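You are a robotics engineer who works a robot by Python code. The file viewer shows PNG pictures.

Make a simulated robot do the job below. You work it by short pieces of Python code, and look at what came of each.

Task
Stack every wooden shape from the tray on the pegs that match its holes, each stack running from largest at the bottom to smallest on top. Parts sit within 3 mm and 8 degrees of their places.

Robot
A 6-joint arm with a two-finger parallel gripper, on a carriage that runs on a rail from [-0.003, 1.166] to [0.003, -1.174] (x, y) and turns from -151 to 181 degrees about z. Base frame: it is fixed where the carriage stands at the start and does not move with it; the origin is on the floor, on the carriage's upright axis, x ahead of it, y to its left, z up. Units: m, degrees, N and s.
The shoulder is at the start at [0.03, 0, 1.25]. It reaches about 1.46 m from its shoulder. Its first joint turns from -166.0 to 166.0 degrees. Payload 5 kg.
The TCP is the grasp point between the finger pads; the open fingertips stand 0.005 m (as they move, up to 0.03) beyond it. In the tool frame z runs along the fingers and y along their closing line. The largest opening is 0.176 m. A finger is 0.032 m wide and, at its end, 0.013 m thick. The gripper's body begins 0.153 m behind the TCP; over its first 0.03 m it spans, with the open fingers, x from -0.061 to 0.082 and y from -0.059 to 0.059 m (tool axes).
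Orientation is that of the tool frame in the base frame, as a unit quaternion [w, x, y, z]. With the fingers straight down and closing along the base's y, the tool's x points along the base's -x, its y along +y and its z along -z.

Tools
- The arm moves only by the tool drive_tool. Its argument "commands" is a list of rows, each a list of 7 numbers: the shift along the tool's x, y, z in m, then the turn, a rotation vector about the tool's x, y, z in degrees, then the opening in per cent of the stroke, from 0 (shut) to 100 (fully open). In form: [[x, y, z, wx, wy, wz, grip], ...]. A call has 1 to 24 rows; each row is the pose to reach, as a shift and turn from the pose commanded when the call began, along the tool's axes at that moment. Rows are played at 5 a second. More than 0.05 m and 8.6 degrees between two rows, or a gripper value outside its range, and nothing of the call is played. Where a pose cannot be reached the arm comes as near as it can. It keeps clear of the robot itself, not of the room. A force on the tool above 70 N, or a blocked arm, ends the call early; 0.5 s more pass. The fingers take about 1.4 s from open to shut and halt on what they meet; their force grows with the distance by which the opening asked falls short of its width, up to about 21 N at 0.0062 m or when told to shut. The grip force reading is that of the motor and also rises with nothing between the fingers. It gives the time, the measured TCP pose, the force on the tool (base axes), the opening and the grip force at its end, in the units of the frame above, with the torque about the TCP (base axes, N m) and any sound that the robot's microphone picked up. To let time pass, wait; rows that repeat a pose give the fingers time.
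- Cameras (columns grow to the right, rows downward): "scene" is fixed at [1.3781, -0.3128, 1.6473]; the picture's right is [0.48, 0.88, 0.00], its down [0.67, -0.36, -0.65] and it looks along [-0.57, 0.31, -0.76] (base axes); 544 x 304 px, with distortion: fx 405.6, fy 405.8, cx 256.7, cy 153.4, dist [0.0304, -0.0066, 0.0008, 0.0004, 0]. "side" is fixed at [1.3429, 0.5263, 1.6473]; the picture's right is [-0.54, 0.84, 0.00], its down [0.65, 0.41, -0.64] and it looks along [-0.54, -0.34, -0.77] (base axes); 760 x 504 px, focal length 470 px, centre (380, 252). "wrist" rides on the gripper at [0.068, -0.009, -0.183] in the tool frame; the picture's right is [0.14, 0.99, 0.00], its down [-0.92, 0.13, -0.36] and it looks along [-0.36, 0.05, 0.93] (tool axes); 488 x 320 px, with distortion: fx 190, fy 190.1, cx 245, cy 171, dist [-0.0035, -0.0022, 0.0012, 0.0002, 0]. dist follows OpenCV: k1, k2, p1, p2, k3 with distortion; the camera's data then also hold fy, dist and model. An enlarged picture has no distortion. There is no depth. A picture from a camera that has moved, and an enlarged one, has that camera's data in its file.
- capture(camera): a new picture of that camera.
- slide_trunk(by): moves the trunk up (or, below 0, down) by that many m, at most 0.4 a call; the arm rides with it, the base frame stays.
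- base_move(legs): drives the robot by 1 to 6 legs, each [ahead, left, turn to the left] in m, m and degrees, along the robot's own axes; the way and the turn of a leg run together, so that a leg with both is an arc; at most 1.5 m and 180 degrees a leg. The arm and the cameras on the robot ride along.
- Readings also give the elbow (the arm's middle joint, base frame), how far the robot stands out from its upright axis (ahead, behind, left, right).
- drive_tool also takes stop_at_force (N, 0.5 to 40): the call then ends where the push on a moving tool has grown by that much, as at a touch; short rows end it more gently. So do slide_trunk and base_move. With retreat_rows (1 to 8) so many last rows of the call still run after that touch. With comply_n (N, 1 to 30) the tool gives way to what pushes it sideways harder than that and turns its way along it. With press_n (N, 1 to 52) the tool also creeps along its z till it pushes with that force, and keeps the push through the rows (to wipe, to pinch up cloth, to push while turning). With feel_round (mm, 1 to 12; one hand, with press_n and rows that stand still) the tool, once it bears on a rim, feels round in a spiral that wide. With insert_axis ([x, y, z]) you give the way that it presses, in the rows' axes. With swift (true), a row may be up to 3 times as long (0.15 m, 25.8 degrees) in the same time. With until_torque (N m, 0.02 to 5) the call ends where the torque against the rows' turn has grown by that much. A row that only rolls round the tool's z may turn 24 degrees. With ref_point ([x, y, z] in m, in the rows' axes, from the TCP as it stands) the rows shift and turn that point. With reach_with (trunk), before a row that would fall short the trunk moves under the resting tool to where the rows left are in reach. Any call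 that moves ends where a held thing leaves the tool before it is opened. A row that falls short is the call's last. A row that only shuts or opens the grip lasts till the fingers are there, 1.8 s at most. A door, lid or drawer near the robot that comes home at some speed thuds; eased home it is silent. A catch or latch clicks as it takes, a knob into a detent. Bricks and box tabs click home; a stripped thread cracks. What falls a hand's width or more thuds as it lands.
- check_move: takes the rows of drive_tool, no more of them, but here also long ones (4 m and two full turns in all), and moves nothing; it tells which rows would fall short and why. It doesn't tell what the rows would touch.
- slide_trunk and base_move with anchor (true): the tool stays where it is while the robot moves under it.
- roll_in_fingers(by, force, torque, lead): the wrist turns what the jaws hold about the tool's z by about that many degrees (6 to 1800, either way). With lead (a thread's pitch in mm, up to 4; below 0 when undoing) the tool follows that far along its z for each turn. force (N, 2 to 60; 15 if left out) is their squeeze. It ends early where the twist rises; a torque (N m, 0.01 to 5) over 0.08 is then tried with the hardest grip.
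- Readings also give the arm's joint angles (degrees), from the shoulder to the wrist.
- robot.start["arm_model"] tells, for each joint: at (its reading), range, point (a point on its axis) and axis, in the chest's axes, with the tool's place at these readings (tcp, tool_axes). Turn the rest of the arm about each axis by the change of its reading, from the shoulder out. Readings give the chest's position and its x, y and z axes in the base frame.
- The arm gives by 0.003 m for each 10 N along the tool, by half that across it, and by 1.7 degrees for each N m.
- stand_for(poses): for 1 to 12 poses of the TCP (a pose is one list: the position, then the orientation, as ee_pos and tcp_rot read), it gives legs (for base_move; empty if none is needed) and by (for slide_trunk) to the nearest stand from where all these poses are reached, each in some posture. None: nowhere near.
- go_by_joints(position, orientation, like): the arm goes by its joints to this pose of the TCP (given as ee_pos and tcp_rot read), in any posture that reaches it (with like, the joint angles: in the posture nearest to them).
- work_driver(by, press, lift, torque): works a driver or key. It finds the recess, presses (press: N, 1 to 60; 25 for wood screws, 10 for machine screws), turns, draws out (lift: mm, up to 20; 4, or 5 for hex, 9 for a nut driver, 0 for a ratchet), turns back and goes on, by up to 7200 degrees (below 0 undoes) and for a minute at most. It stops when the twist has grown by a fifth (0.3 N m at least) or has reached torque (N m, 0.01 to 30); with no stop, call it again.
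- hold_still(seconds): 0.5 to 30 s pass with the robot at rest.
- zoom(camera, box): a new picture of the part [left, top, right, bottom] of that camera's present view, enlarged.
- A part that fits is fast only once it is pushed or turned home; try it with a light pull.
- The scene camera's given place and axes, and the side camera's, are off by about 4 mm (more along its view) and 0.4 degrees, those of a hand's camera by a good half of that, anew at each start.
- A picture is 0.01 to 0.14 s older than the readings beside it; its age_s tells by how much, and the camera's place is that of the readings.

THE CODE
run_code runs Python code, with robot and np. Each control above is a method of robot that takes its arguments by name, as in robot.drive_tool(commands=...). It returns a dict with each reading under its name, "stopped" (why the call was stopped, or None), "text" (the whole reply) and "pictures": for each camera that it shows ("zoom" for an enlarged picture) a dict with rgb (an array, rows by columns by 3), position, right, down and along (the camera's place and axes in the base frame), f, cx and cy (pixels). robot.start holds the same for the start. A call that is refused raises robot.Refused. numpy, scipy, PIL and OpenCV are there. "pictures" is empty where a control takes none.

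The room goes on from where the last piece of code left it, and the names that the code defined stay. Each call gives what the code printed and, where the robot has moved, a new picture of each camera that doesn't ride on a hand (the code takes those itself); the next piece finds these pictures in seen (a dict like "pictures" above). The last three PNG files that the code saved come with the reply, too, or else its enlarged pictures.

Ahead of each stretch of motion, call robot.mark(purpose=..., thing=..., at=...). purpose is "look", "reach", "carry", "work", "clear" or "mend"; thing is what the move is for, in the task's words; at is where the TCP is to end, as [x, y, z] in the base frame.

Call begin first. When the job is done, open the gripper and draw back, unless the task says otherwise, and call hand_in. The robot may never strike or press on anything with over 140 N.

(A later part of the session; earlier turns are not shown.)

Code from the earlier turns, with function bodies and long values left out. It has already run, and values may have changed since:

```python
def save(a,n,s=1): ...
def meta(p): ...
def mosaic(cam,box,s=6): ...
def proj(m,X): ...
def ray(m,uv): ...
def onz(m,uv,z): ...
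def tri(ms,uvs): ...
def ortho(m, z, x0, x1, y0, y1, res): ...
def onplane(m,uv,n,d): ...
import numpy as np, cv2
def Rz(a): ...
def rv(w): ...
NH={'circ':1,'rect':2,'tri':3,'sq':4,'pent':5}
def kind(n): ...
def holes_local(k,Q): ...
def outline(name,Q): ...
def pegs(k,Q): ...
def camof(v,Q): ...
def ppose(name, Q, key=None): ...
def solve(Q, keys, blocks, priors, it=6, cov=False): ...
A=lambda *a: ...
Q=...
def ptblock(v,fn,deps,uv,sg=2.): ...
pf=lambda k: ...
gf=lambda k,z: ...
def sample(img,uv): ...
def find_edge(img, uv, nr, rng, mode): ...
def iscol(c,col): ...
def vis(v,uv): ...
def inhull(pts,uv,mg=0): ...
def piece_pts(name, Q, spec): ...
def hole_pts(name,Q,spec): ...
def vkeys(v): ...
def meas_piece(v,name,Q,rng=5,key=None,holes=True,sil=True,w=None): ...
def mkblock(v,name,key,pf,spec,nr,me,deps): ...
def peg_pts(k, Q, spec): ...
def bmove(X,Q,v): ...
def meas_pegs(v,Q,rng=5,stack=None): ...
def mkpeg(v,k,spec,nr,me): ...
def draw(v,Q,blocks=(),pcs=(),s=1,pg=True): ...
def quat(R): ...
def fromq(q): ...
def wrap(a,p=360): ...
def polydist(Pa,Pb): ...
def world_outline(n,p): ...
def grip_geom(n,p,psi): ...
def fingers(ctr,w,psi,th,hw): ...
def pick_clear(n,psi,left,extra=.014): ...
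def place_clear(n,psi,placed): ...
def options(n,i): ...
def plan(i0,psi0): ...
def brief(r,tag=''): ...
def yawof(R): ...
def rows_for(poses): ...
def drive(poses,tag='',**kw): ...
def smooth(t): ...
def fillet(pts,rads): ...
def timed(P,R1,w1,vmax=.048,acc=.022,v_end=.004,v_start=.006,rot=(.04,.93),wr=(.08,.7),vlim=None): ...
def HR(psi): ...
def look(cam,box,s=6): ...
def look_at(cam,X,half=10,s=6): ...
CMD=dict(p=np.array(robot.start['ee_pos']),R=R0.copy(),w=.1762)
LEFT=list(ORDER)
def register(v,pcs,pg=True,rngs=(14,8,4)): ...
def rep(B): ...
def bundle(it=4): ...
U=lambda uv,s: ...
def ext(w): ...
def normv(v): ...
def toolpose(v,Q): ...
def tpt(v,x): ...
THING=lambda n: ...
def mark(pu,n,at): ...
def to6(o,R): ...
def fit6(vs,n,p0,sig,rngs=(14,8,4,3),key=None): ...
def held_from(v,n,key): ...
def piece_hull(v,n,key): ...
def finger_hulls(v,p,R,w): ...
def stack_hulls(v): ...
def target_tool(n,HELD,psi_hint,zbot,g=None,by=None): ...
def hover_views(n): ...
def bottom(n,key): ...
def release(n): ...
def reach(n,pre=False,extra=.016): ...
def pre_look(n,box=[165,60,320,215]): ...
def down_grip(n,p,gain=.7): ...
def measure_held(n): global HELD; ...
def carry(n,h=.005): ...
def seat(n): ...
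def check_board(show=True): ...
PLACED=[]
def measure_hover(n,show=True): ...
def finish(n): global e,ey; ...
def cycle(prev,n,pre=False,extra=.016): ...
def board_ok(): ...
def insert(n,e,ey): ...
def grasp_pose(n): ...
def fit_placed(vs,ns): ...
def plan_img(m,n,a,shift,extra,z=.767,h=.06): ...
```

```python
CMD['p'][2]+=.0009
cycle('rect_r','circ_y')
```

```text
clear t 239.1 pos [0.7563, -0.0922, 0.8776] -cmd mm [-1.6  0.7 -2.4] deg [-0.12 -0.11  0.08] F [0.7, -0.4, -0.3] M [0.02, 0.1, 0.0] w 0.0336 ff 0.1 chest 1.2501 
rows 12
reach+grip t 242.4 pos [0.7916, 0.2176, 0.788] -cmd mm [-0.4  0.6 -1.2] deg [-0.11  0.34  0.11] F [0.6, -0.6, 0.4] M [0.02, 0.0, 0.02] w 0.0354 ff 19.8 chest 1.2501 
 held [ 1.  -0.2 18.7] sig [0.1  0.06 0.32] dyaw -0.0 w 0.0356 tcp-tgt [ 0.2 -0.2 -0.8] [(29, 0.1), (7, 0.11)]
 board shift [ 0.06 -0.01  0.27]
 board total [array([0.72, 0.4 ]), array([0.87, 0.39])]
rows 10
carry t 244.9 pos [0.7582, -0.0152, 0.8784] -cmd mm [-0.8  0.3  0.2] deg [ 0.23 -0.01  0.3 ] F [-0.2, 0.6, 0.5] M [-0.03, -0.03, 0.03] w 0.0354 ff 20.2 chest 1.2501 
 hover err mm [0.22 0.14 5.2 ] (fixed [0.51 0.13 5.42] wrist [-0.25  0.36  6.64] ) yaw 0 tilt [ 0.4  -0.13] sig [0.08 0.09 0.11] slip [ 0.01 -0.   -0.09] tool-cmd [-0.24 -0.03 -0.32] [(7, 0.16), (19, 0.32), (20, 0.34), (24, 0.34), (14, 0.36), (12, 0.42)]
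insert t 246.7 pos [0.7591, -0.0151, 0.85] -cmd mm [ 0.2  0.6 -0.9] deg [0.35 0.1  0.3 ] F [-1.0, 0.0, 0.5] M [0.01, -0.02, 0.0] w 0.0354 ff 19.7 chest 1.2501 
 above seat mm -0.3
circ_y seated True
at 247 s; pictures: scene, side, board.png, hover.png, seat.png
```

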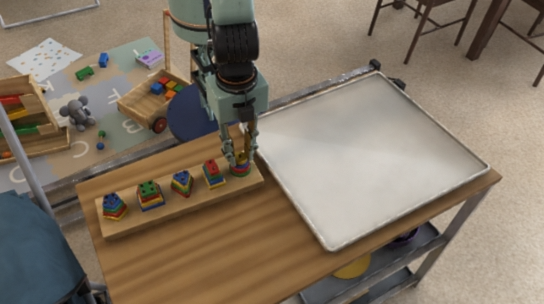

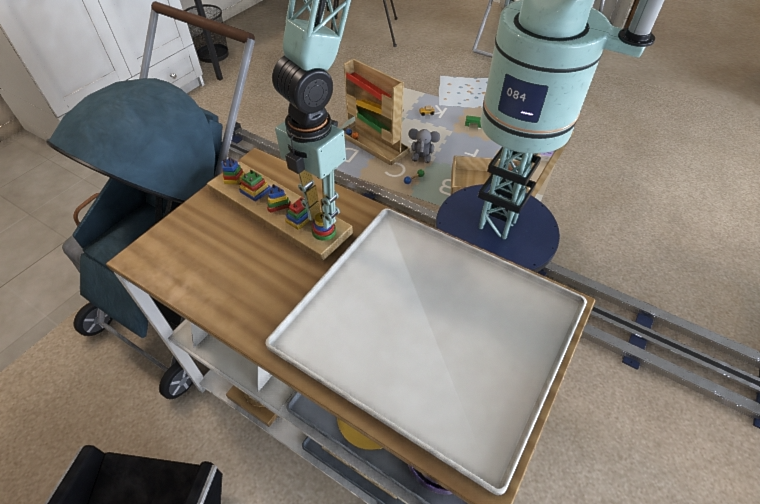

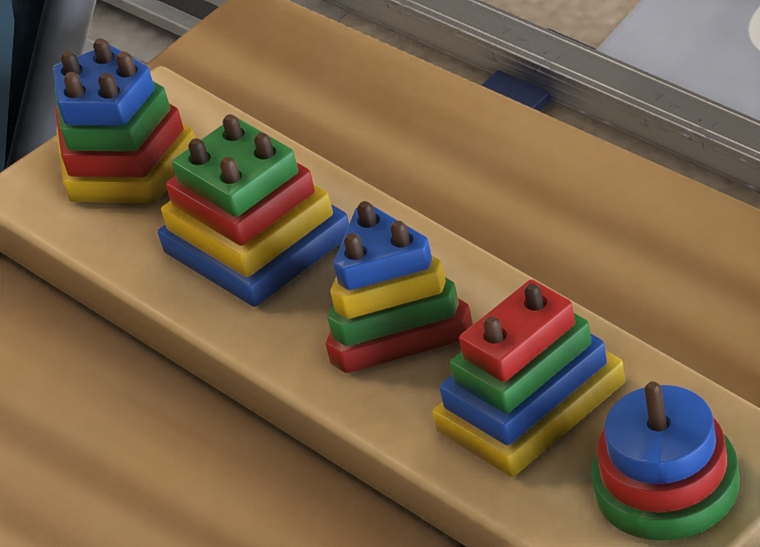

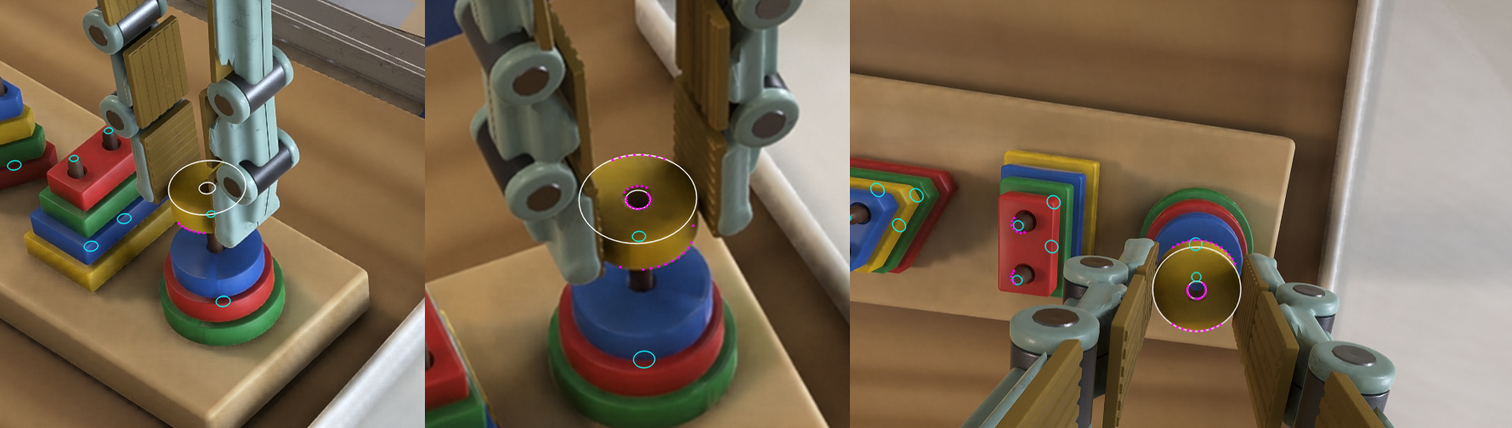

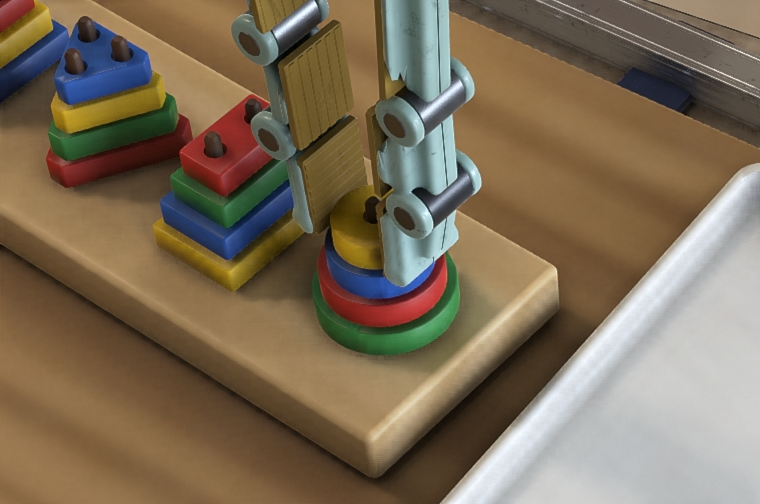

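```python
n='circ_y';c0=CMD['p'].copy();top=A(.68,c0[1],1.03);w=.046
mark('clear',n,top)
CMD['w']=w
ps=[(c0,CMD['R'],w)]+timed(fillet([c0,np.r_[c0[:2],.95],top],[(.06,.08)]),CMD['R'],w)
ps=[(p,R,w+(.1762-w)*np.clip((p[2]-.885)/.13,0,1)) for p,R,_ in ps]
drive(ps,'withdraw');LEFT.remove(n);PLACED.append(n)
vs=check_board(False);fit_placed(vs,sorted(PLACED,key=lambda o:(kind(o),PLACED.index(o))))
for k in NH: print(k,[(o,(Q['s_'+o]*1000).round(1).tolist()) for o in PLACED if kind(o)==k])
save(vs[0]['rgb'],'a.png',1.8);save(vs[1]['rgb'],'b.png',1.5);save(look('wrist',[40,100,290,200])['rgb'],'c.png')
```

```text
withdraw t 249.3 pos [0.6806, -0.0143, 1.0288] -cmd mm [ 0.6  1.4 -1.2] deg [-0.12 -0.22 -0.16] F [-0.2, 0.3, 0.9] M [0.0, 0.04, 0.02] w 0.1756 ff 0.1 chest 1.2501 
 board shift [-0.04 -0.02 -0.5 ]
circ_g layer 0 xy off [-0.48  0.04] yaw -0.0 bottom above board -0.03 +- 0.32 tilt [-0.08 -0.08] [(25, 0.18), (19, 0.07)]
circ_r layer 1 xy off [-0.31 -0.18] yaw 0.0 bottom above board 12.65 +- 0.29 tilt [-0.02 -0.04] [(29, 0.13), (23, 0.12)]
circ_b layer 2 xy off [-0.28  0.36] yaw -0.0 bottom above board 25.68 +- 0.26 tilt [ 0.01 -0.02] [(30, 0.12), (30, 0.08)]
circ_y layer 3 xy off [0.27 0.25] yaw -0.0 bottom above board 38.78 +- 0.26 tilt [-0.05  0.14] [(42, 0.14), (45, 0.08)]
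pent_y layer 0 xy off [-0.53 -0.05] yaw -0.59 bottom above board -0.11 +- 0.43 tilt [0.   0.04] [(16, 0.29), (15, 0.25)]
pent_r layer 1 xy off [-0.31 -0.26] yaw -0.15 bottom above board 12.78 +- 0.28 tilt [-0.05  0.13] [(27, 0.21), (21, 0.12)]
pent_g layer 2 xy off [-0.4   0.04] yaw -0.05 bottom above board 25.58 +- 0.28 tilt [-0.02  0.11] [(22, 0.17), (23, 0.23)]
pent_b layer 3 xy off [ 0.43 -0.  ] yaw 0.07 bottom above board 38.85 +- 0.27 tilt [-0.14  0.13] [(33, 0.34), (35, 0.19)]
rect_y layer 0 xy off [-0.52  0.44] yaw 0.11 bottom above board 0.01 +- 0.27 tilt [-0.11 -0.09] [(34, 0.15), (32, 0.16)]
rect_b layer 1 xy off [ 0.08 -0.32] yaw -0.02 bottom above board 12.76 +- 0.25 tilt [-0.03  0.  ] [(36, 0.05), (36, 0.07)]
rect_g layer 2 xy off [-0.32  0.28] yaw 0.06 bottom above board 25.84 +- 0.24 tilt [-0.08  0.11] [(31, 0.11), (28, 0.11)]
rect_r layer 3 xy off [-0.45  0.33] yaw 0.1 bottom above board 38.59 +- 0.2 tilt [0.  0.1] [(34, 0.11), (36, 0.14)]
sq_b layer 0 xy off [-0.12  0.62] yaw -0.07 bottom above board -0.19 +- 0.32 tilt [-0.08 -0.05] [(40, 0.09), (58, 0.29)]
sq_y layer 1 xy off [0.32 0.15] yaw -0.09 bottom above board 12.69 +- 0.29 tilt [-0.06 -0.07] [(37, 0.1), (51, 0.4)]
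sq_r layer 2 xy off [-0.11 -0.54] yaw 0.16 bottom above board 25.8 +- 0.22 tilt [-0.13 -0.07] [(18, 0.05), (29, 0.47)]
sq_g layer 3 xy off [0.26 0.29] yaw -0.1 bottom above board 38.6 +- 0.25 tilt [-0.18  0.  ] [(32, 0.17), (38, 0.55)]
tri_r layer 0 xy off [-0.17 -0.02] yaw -0.36 bottom above board -0.22 +- 0.36 tilt [-0.03 -0.09] [(15, 0.19), (35, 0.11)]
tri_g layer 1 xy off [ 0.33 -0.09] yaw -0.07 bottom above board 12.7 +- 0.28 tilt [-0.05  0.02] [(21, 0.09), (34, 0.04)]
tri_y layer 2 xy off [0.19 0.36] yaw -0.13 bottom above board 25.78 +- 0.26 tilt [-0.03 -0.01] [(20, 0.08), (31, 0.08)]
tri_b layer 3 xy off [-0.18  0.44] yaw -0.26 bottom above board 38.71 +- 0.26 tilt [-0.04  0.02] [(26, 0.19), (35, 0.11)]
circ [('circ_g', [29.8]), ('circ_r', [25.8]), ('circ_b', [21.8]), ('circ_y', [17.8])]
rect [('rect_y', [35.2, 22.3]), ('rect_b', [30.7, 18.8]), ('rect_g', [26.2, 15.3]), ('rect_r', [21.7, 11.9])]
tri [('tri_r', [21.1, 33.7]), ('tri_g', [18.6, 29.9]), ('tri_y', [16.1, 25.8]), ('tri_b', [13.6, 21.9])]
sq [('sq_b', [29.9]), ('sq_y', [26.1]), ('sq_r', [22.4]), ('sq_g', [18.8])]
pent [('pent_y', [27.0]), ('pent_r', [24.1]), ('pent_g', [21.2]), ('pent_b', [18.4])]
at 249 s; pictures: scene, side, a.png, b.png, c.png
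```

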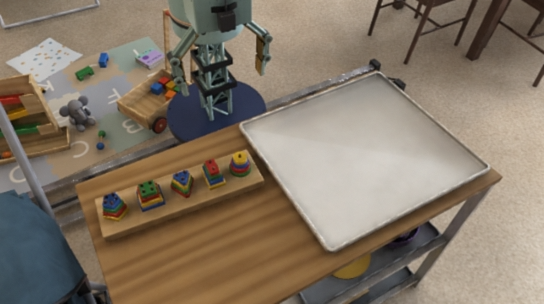

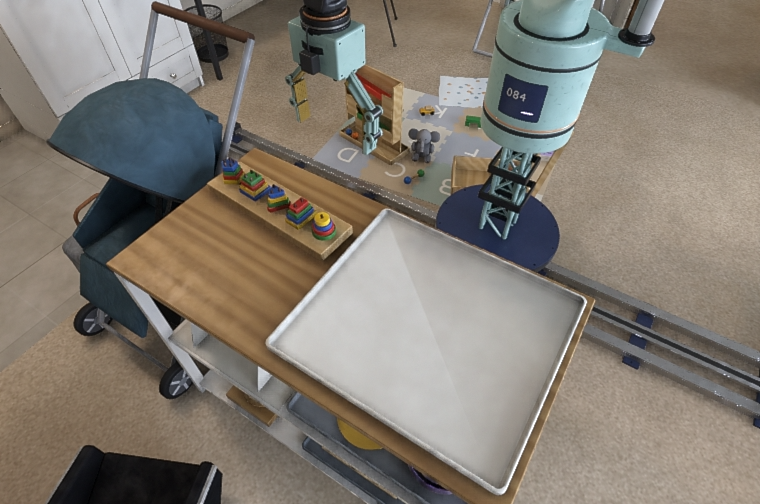

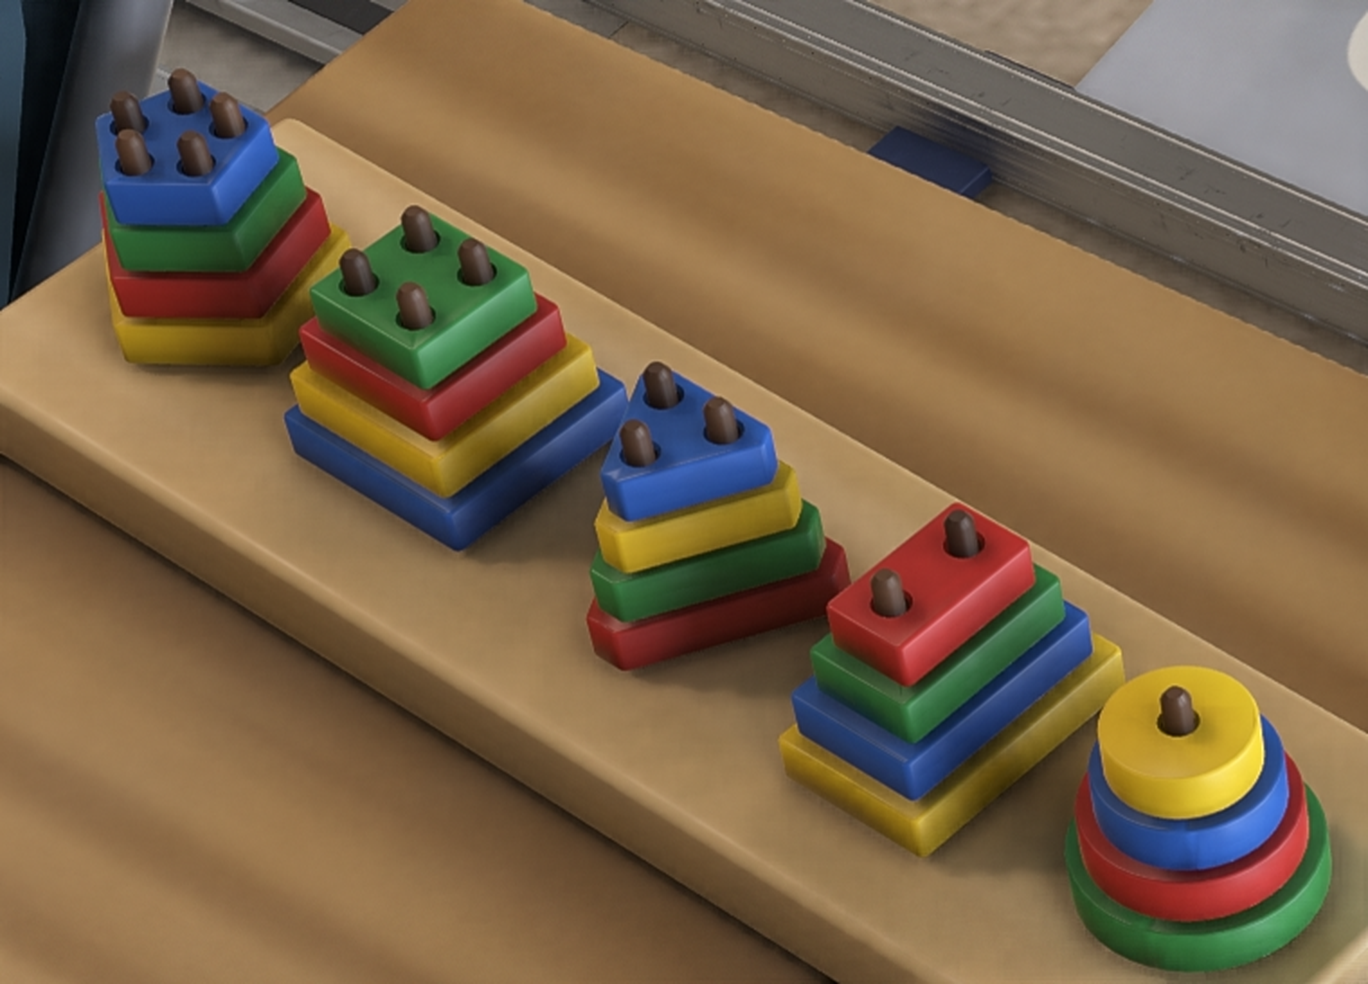

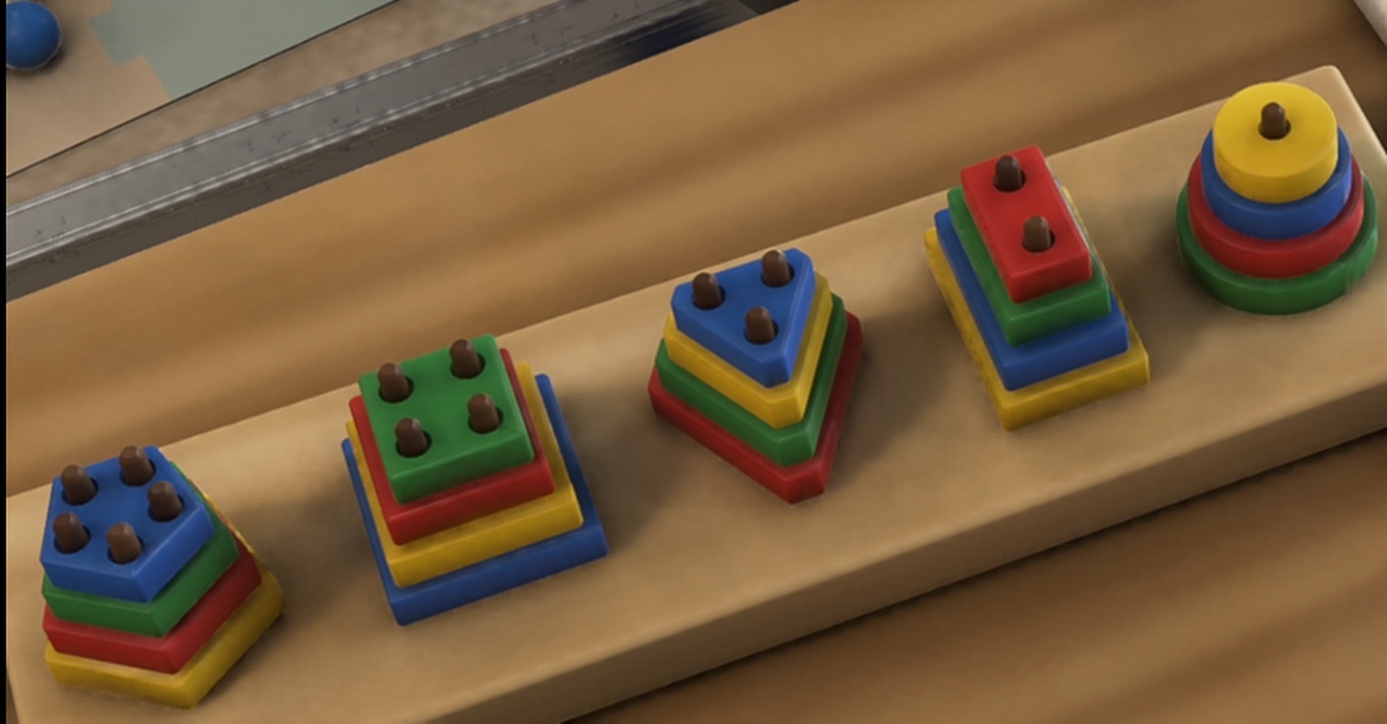

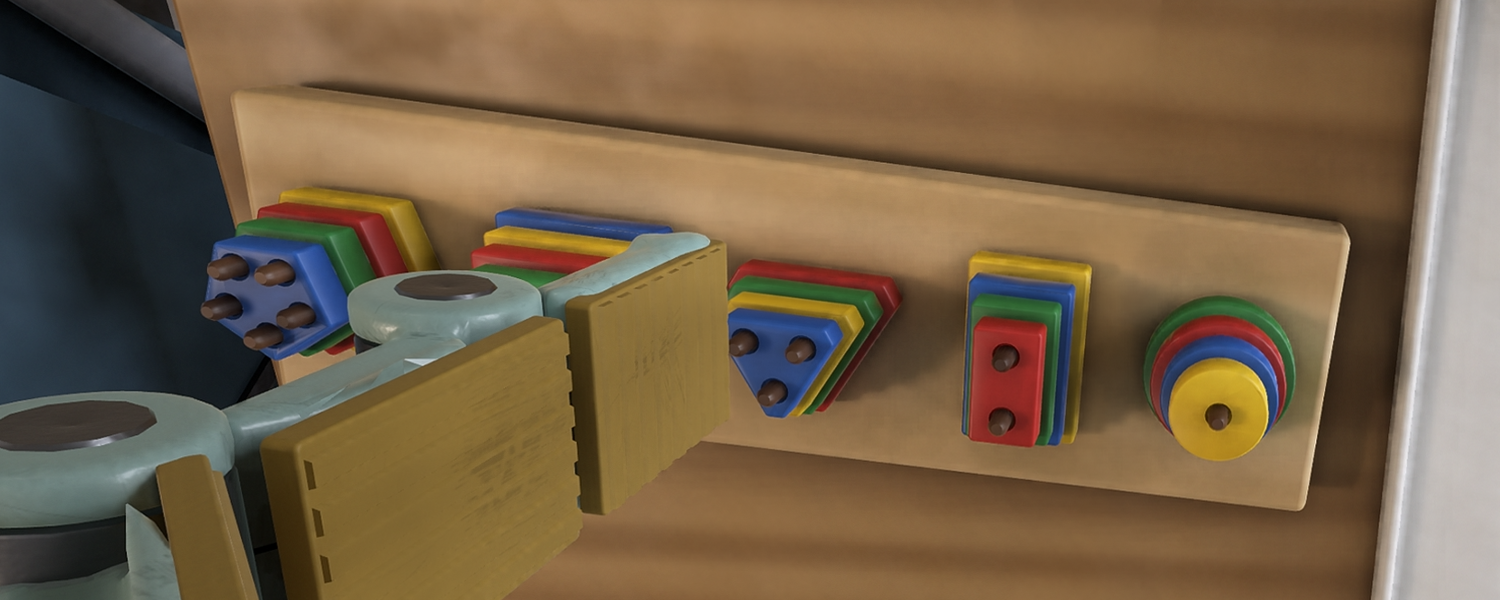

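Request:
hand_in()

```text
Handed in.
```

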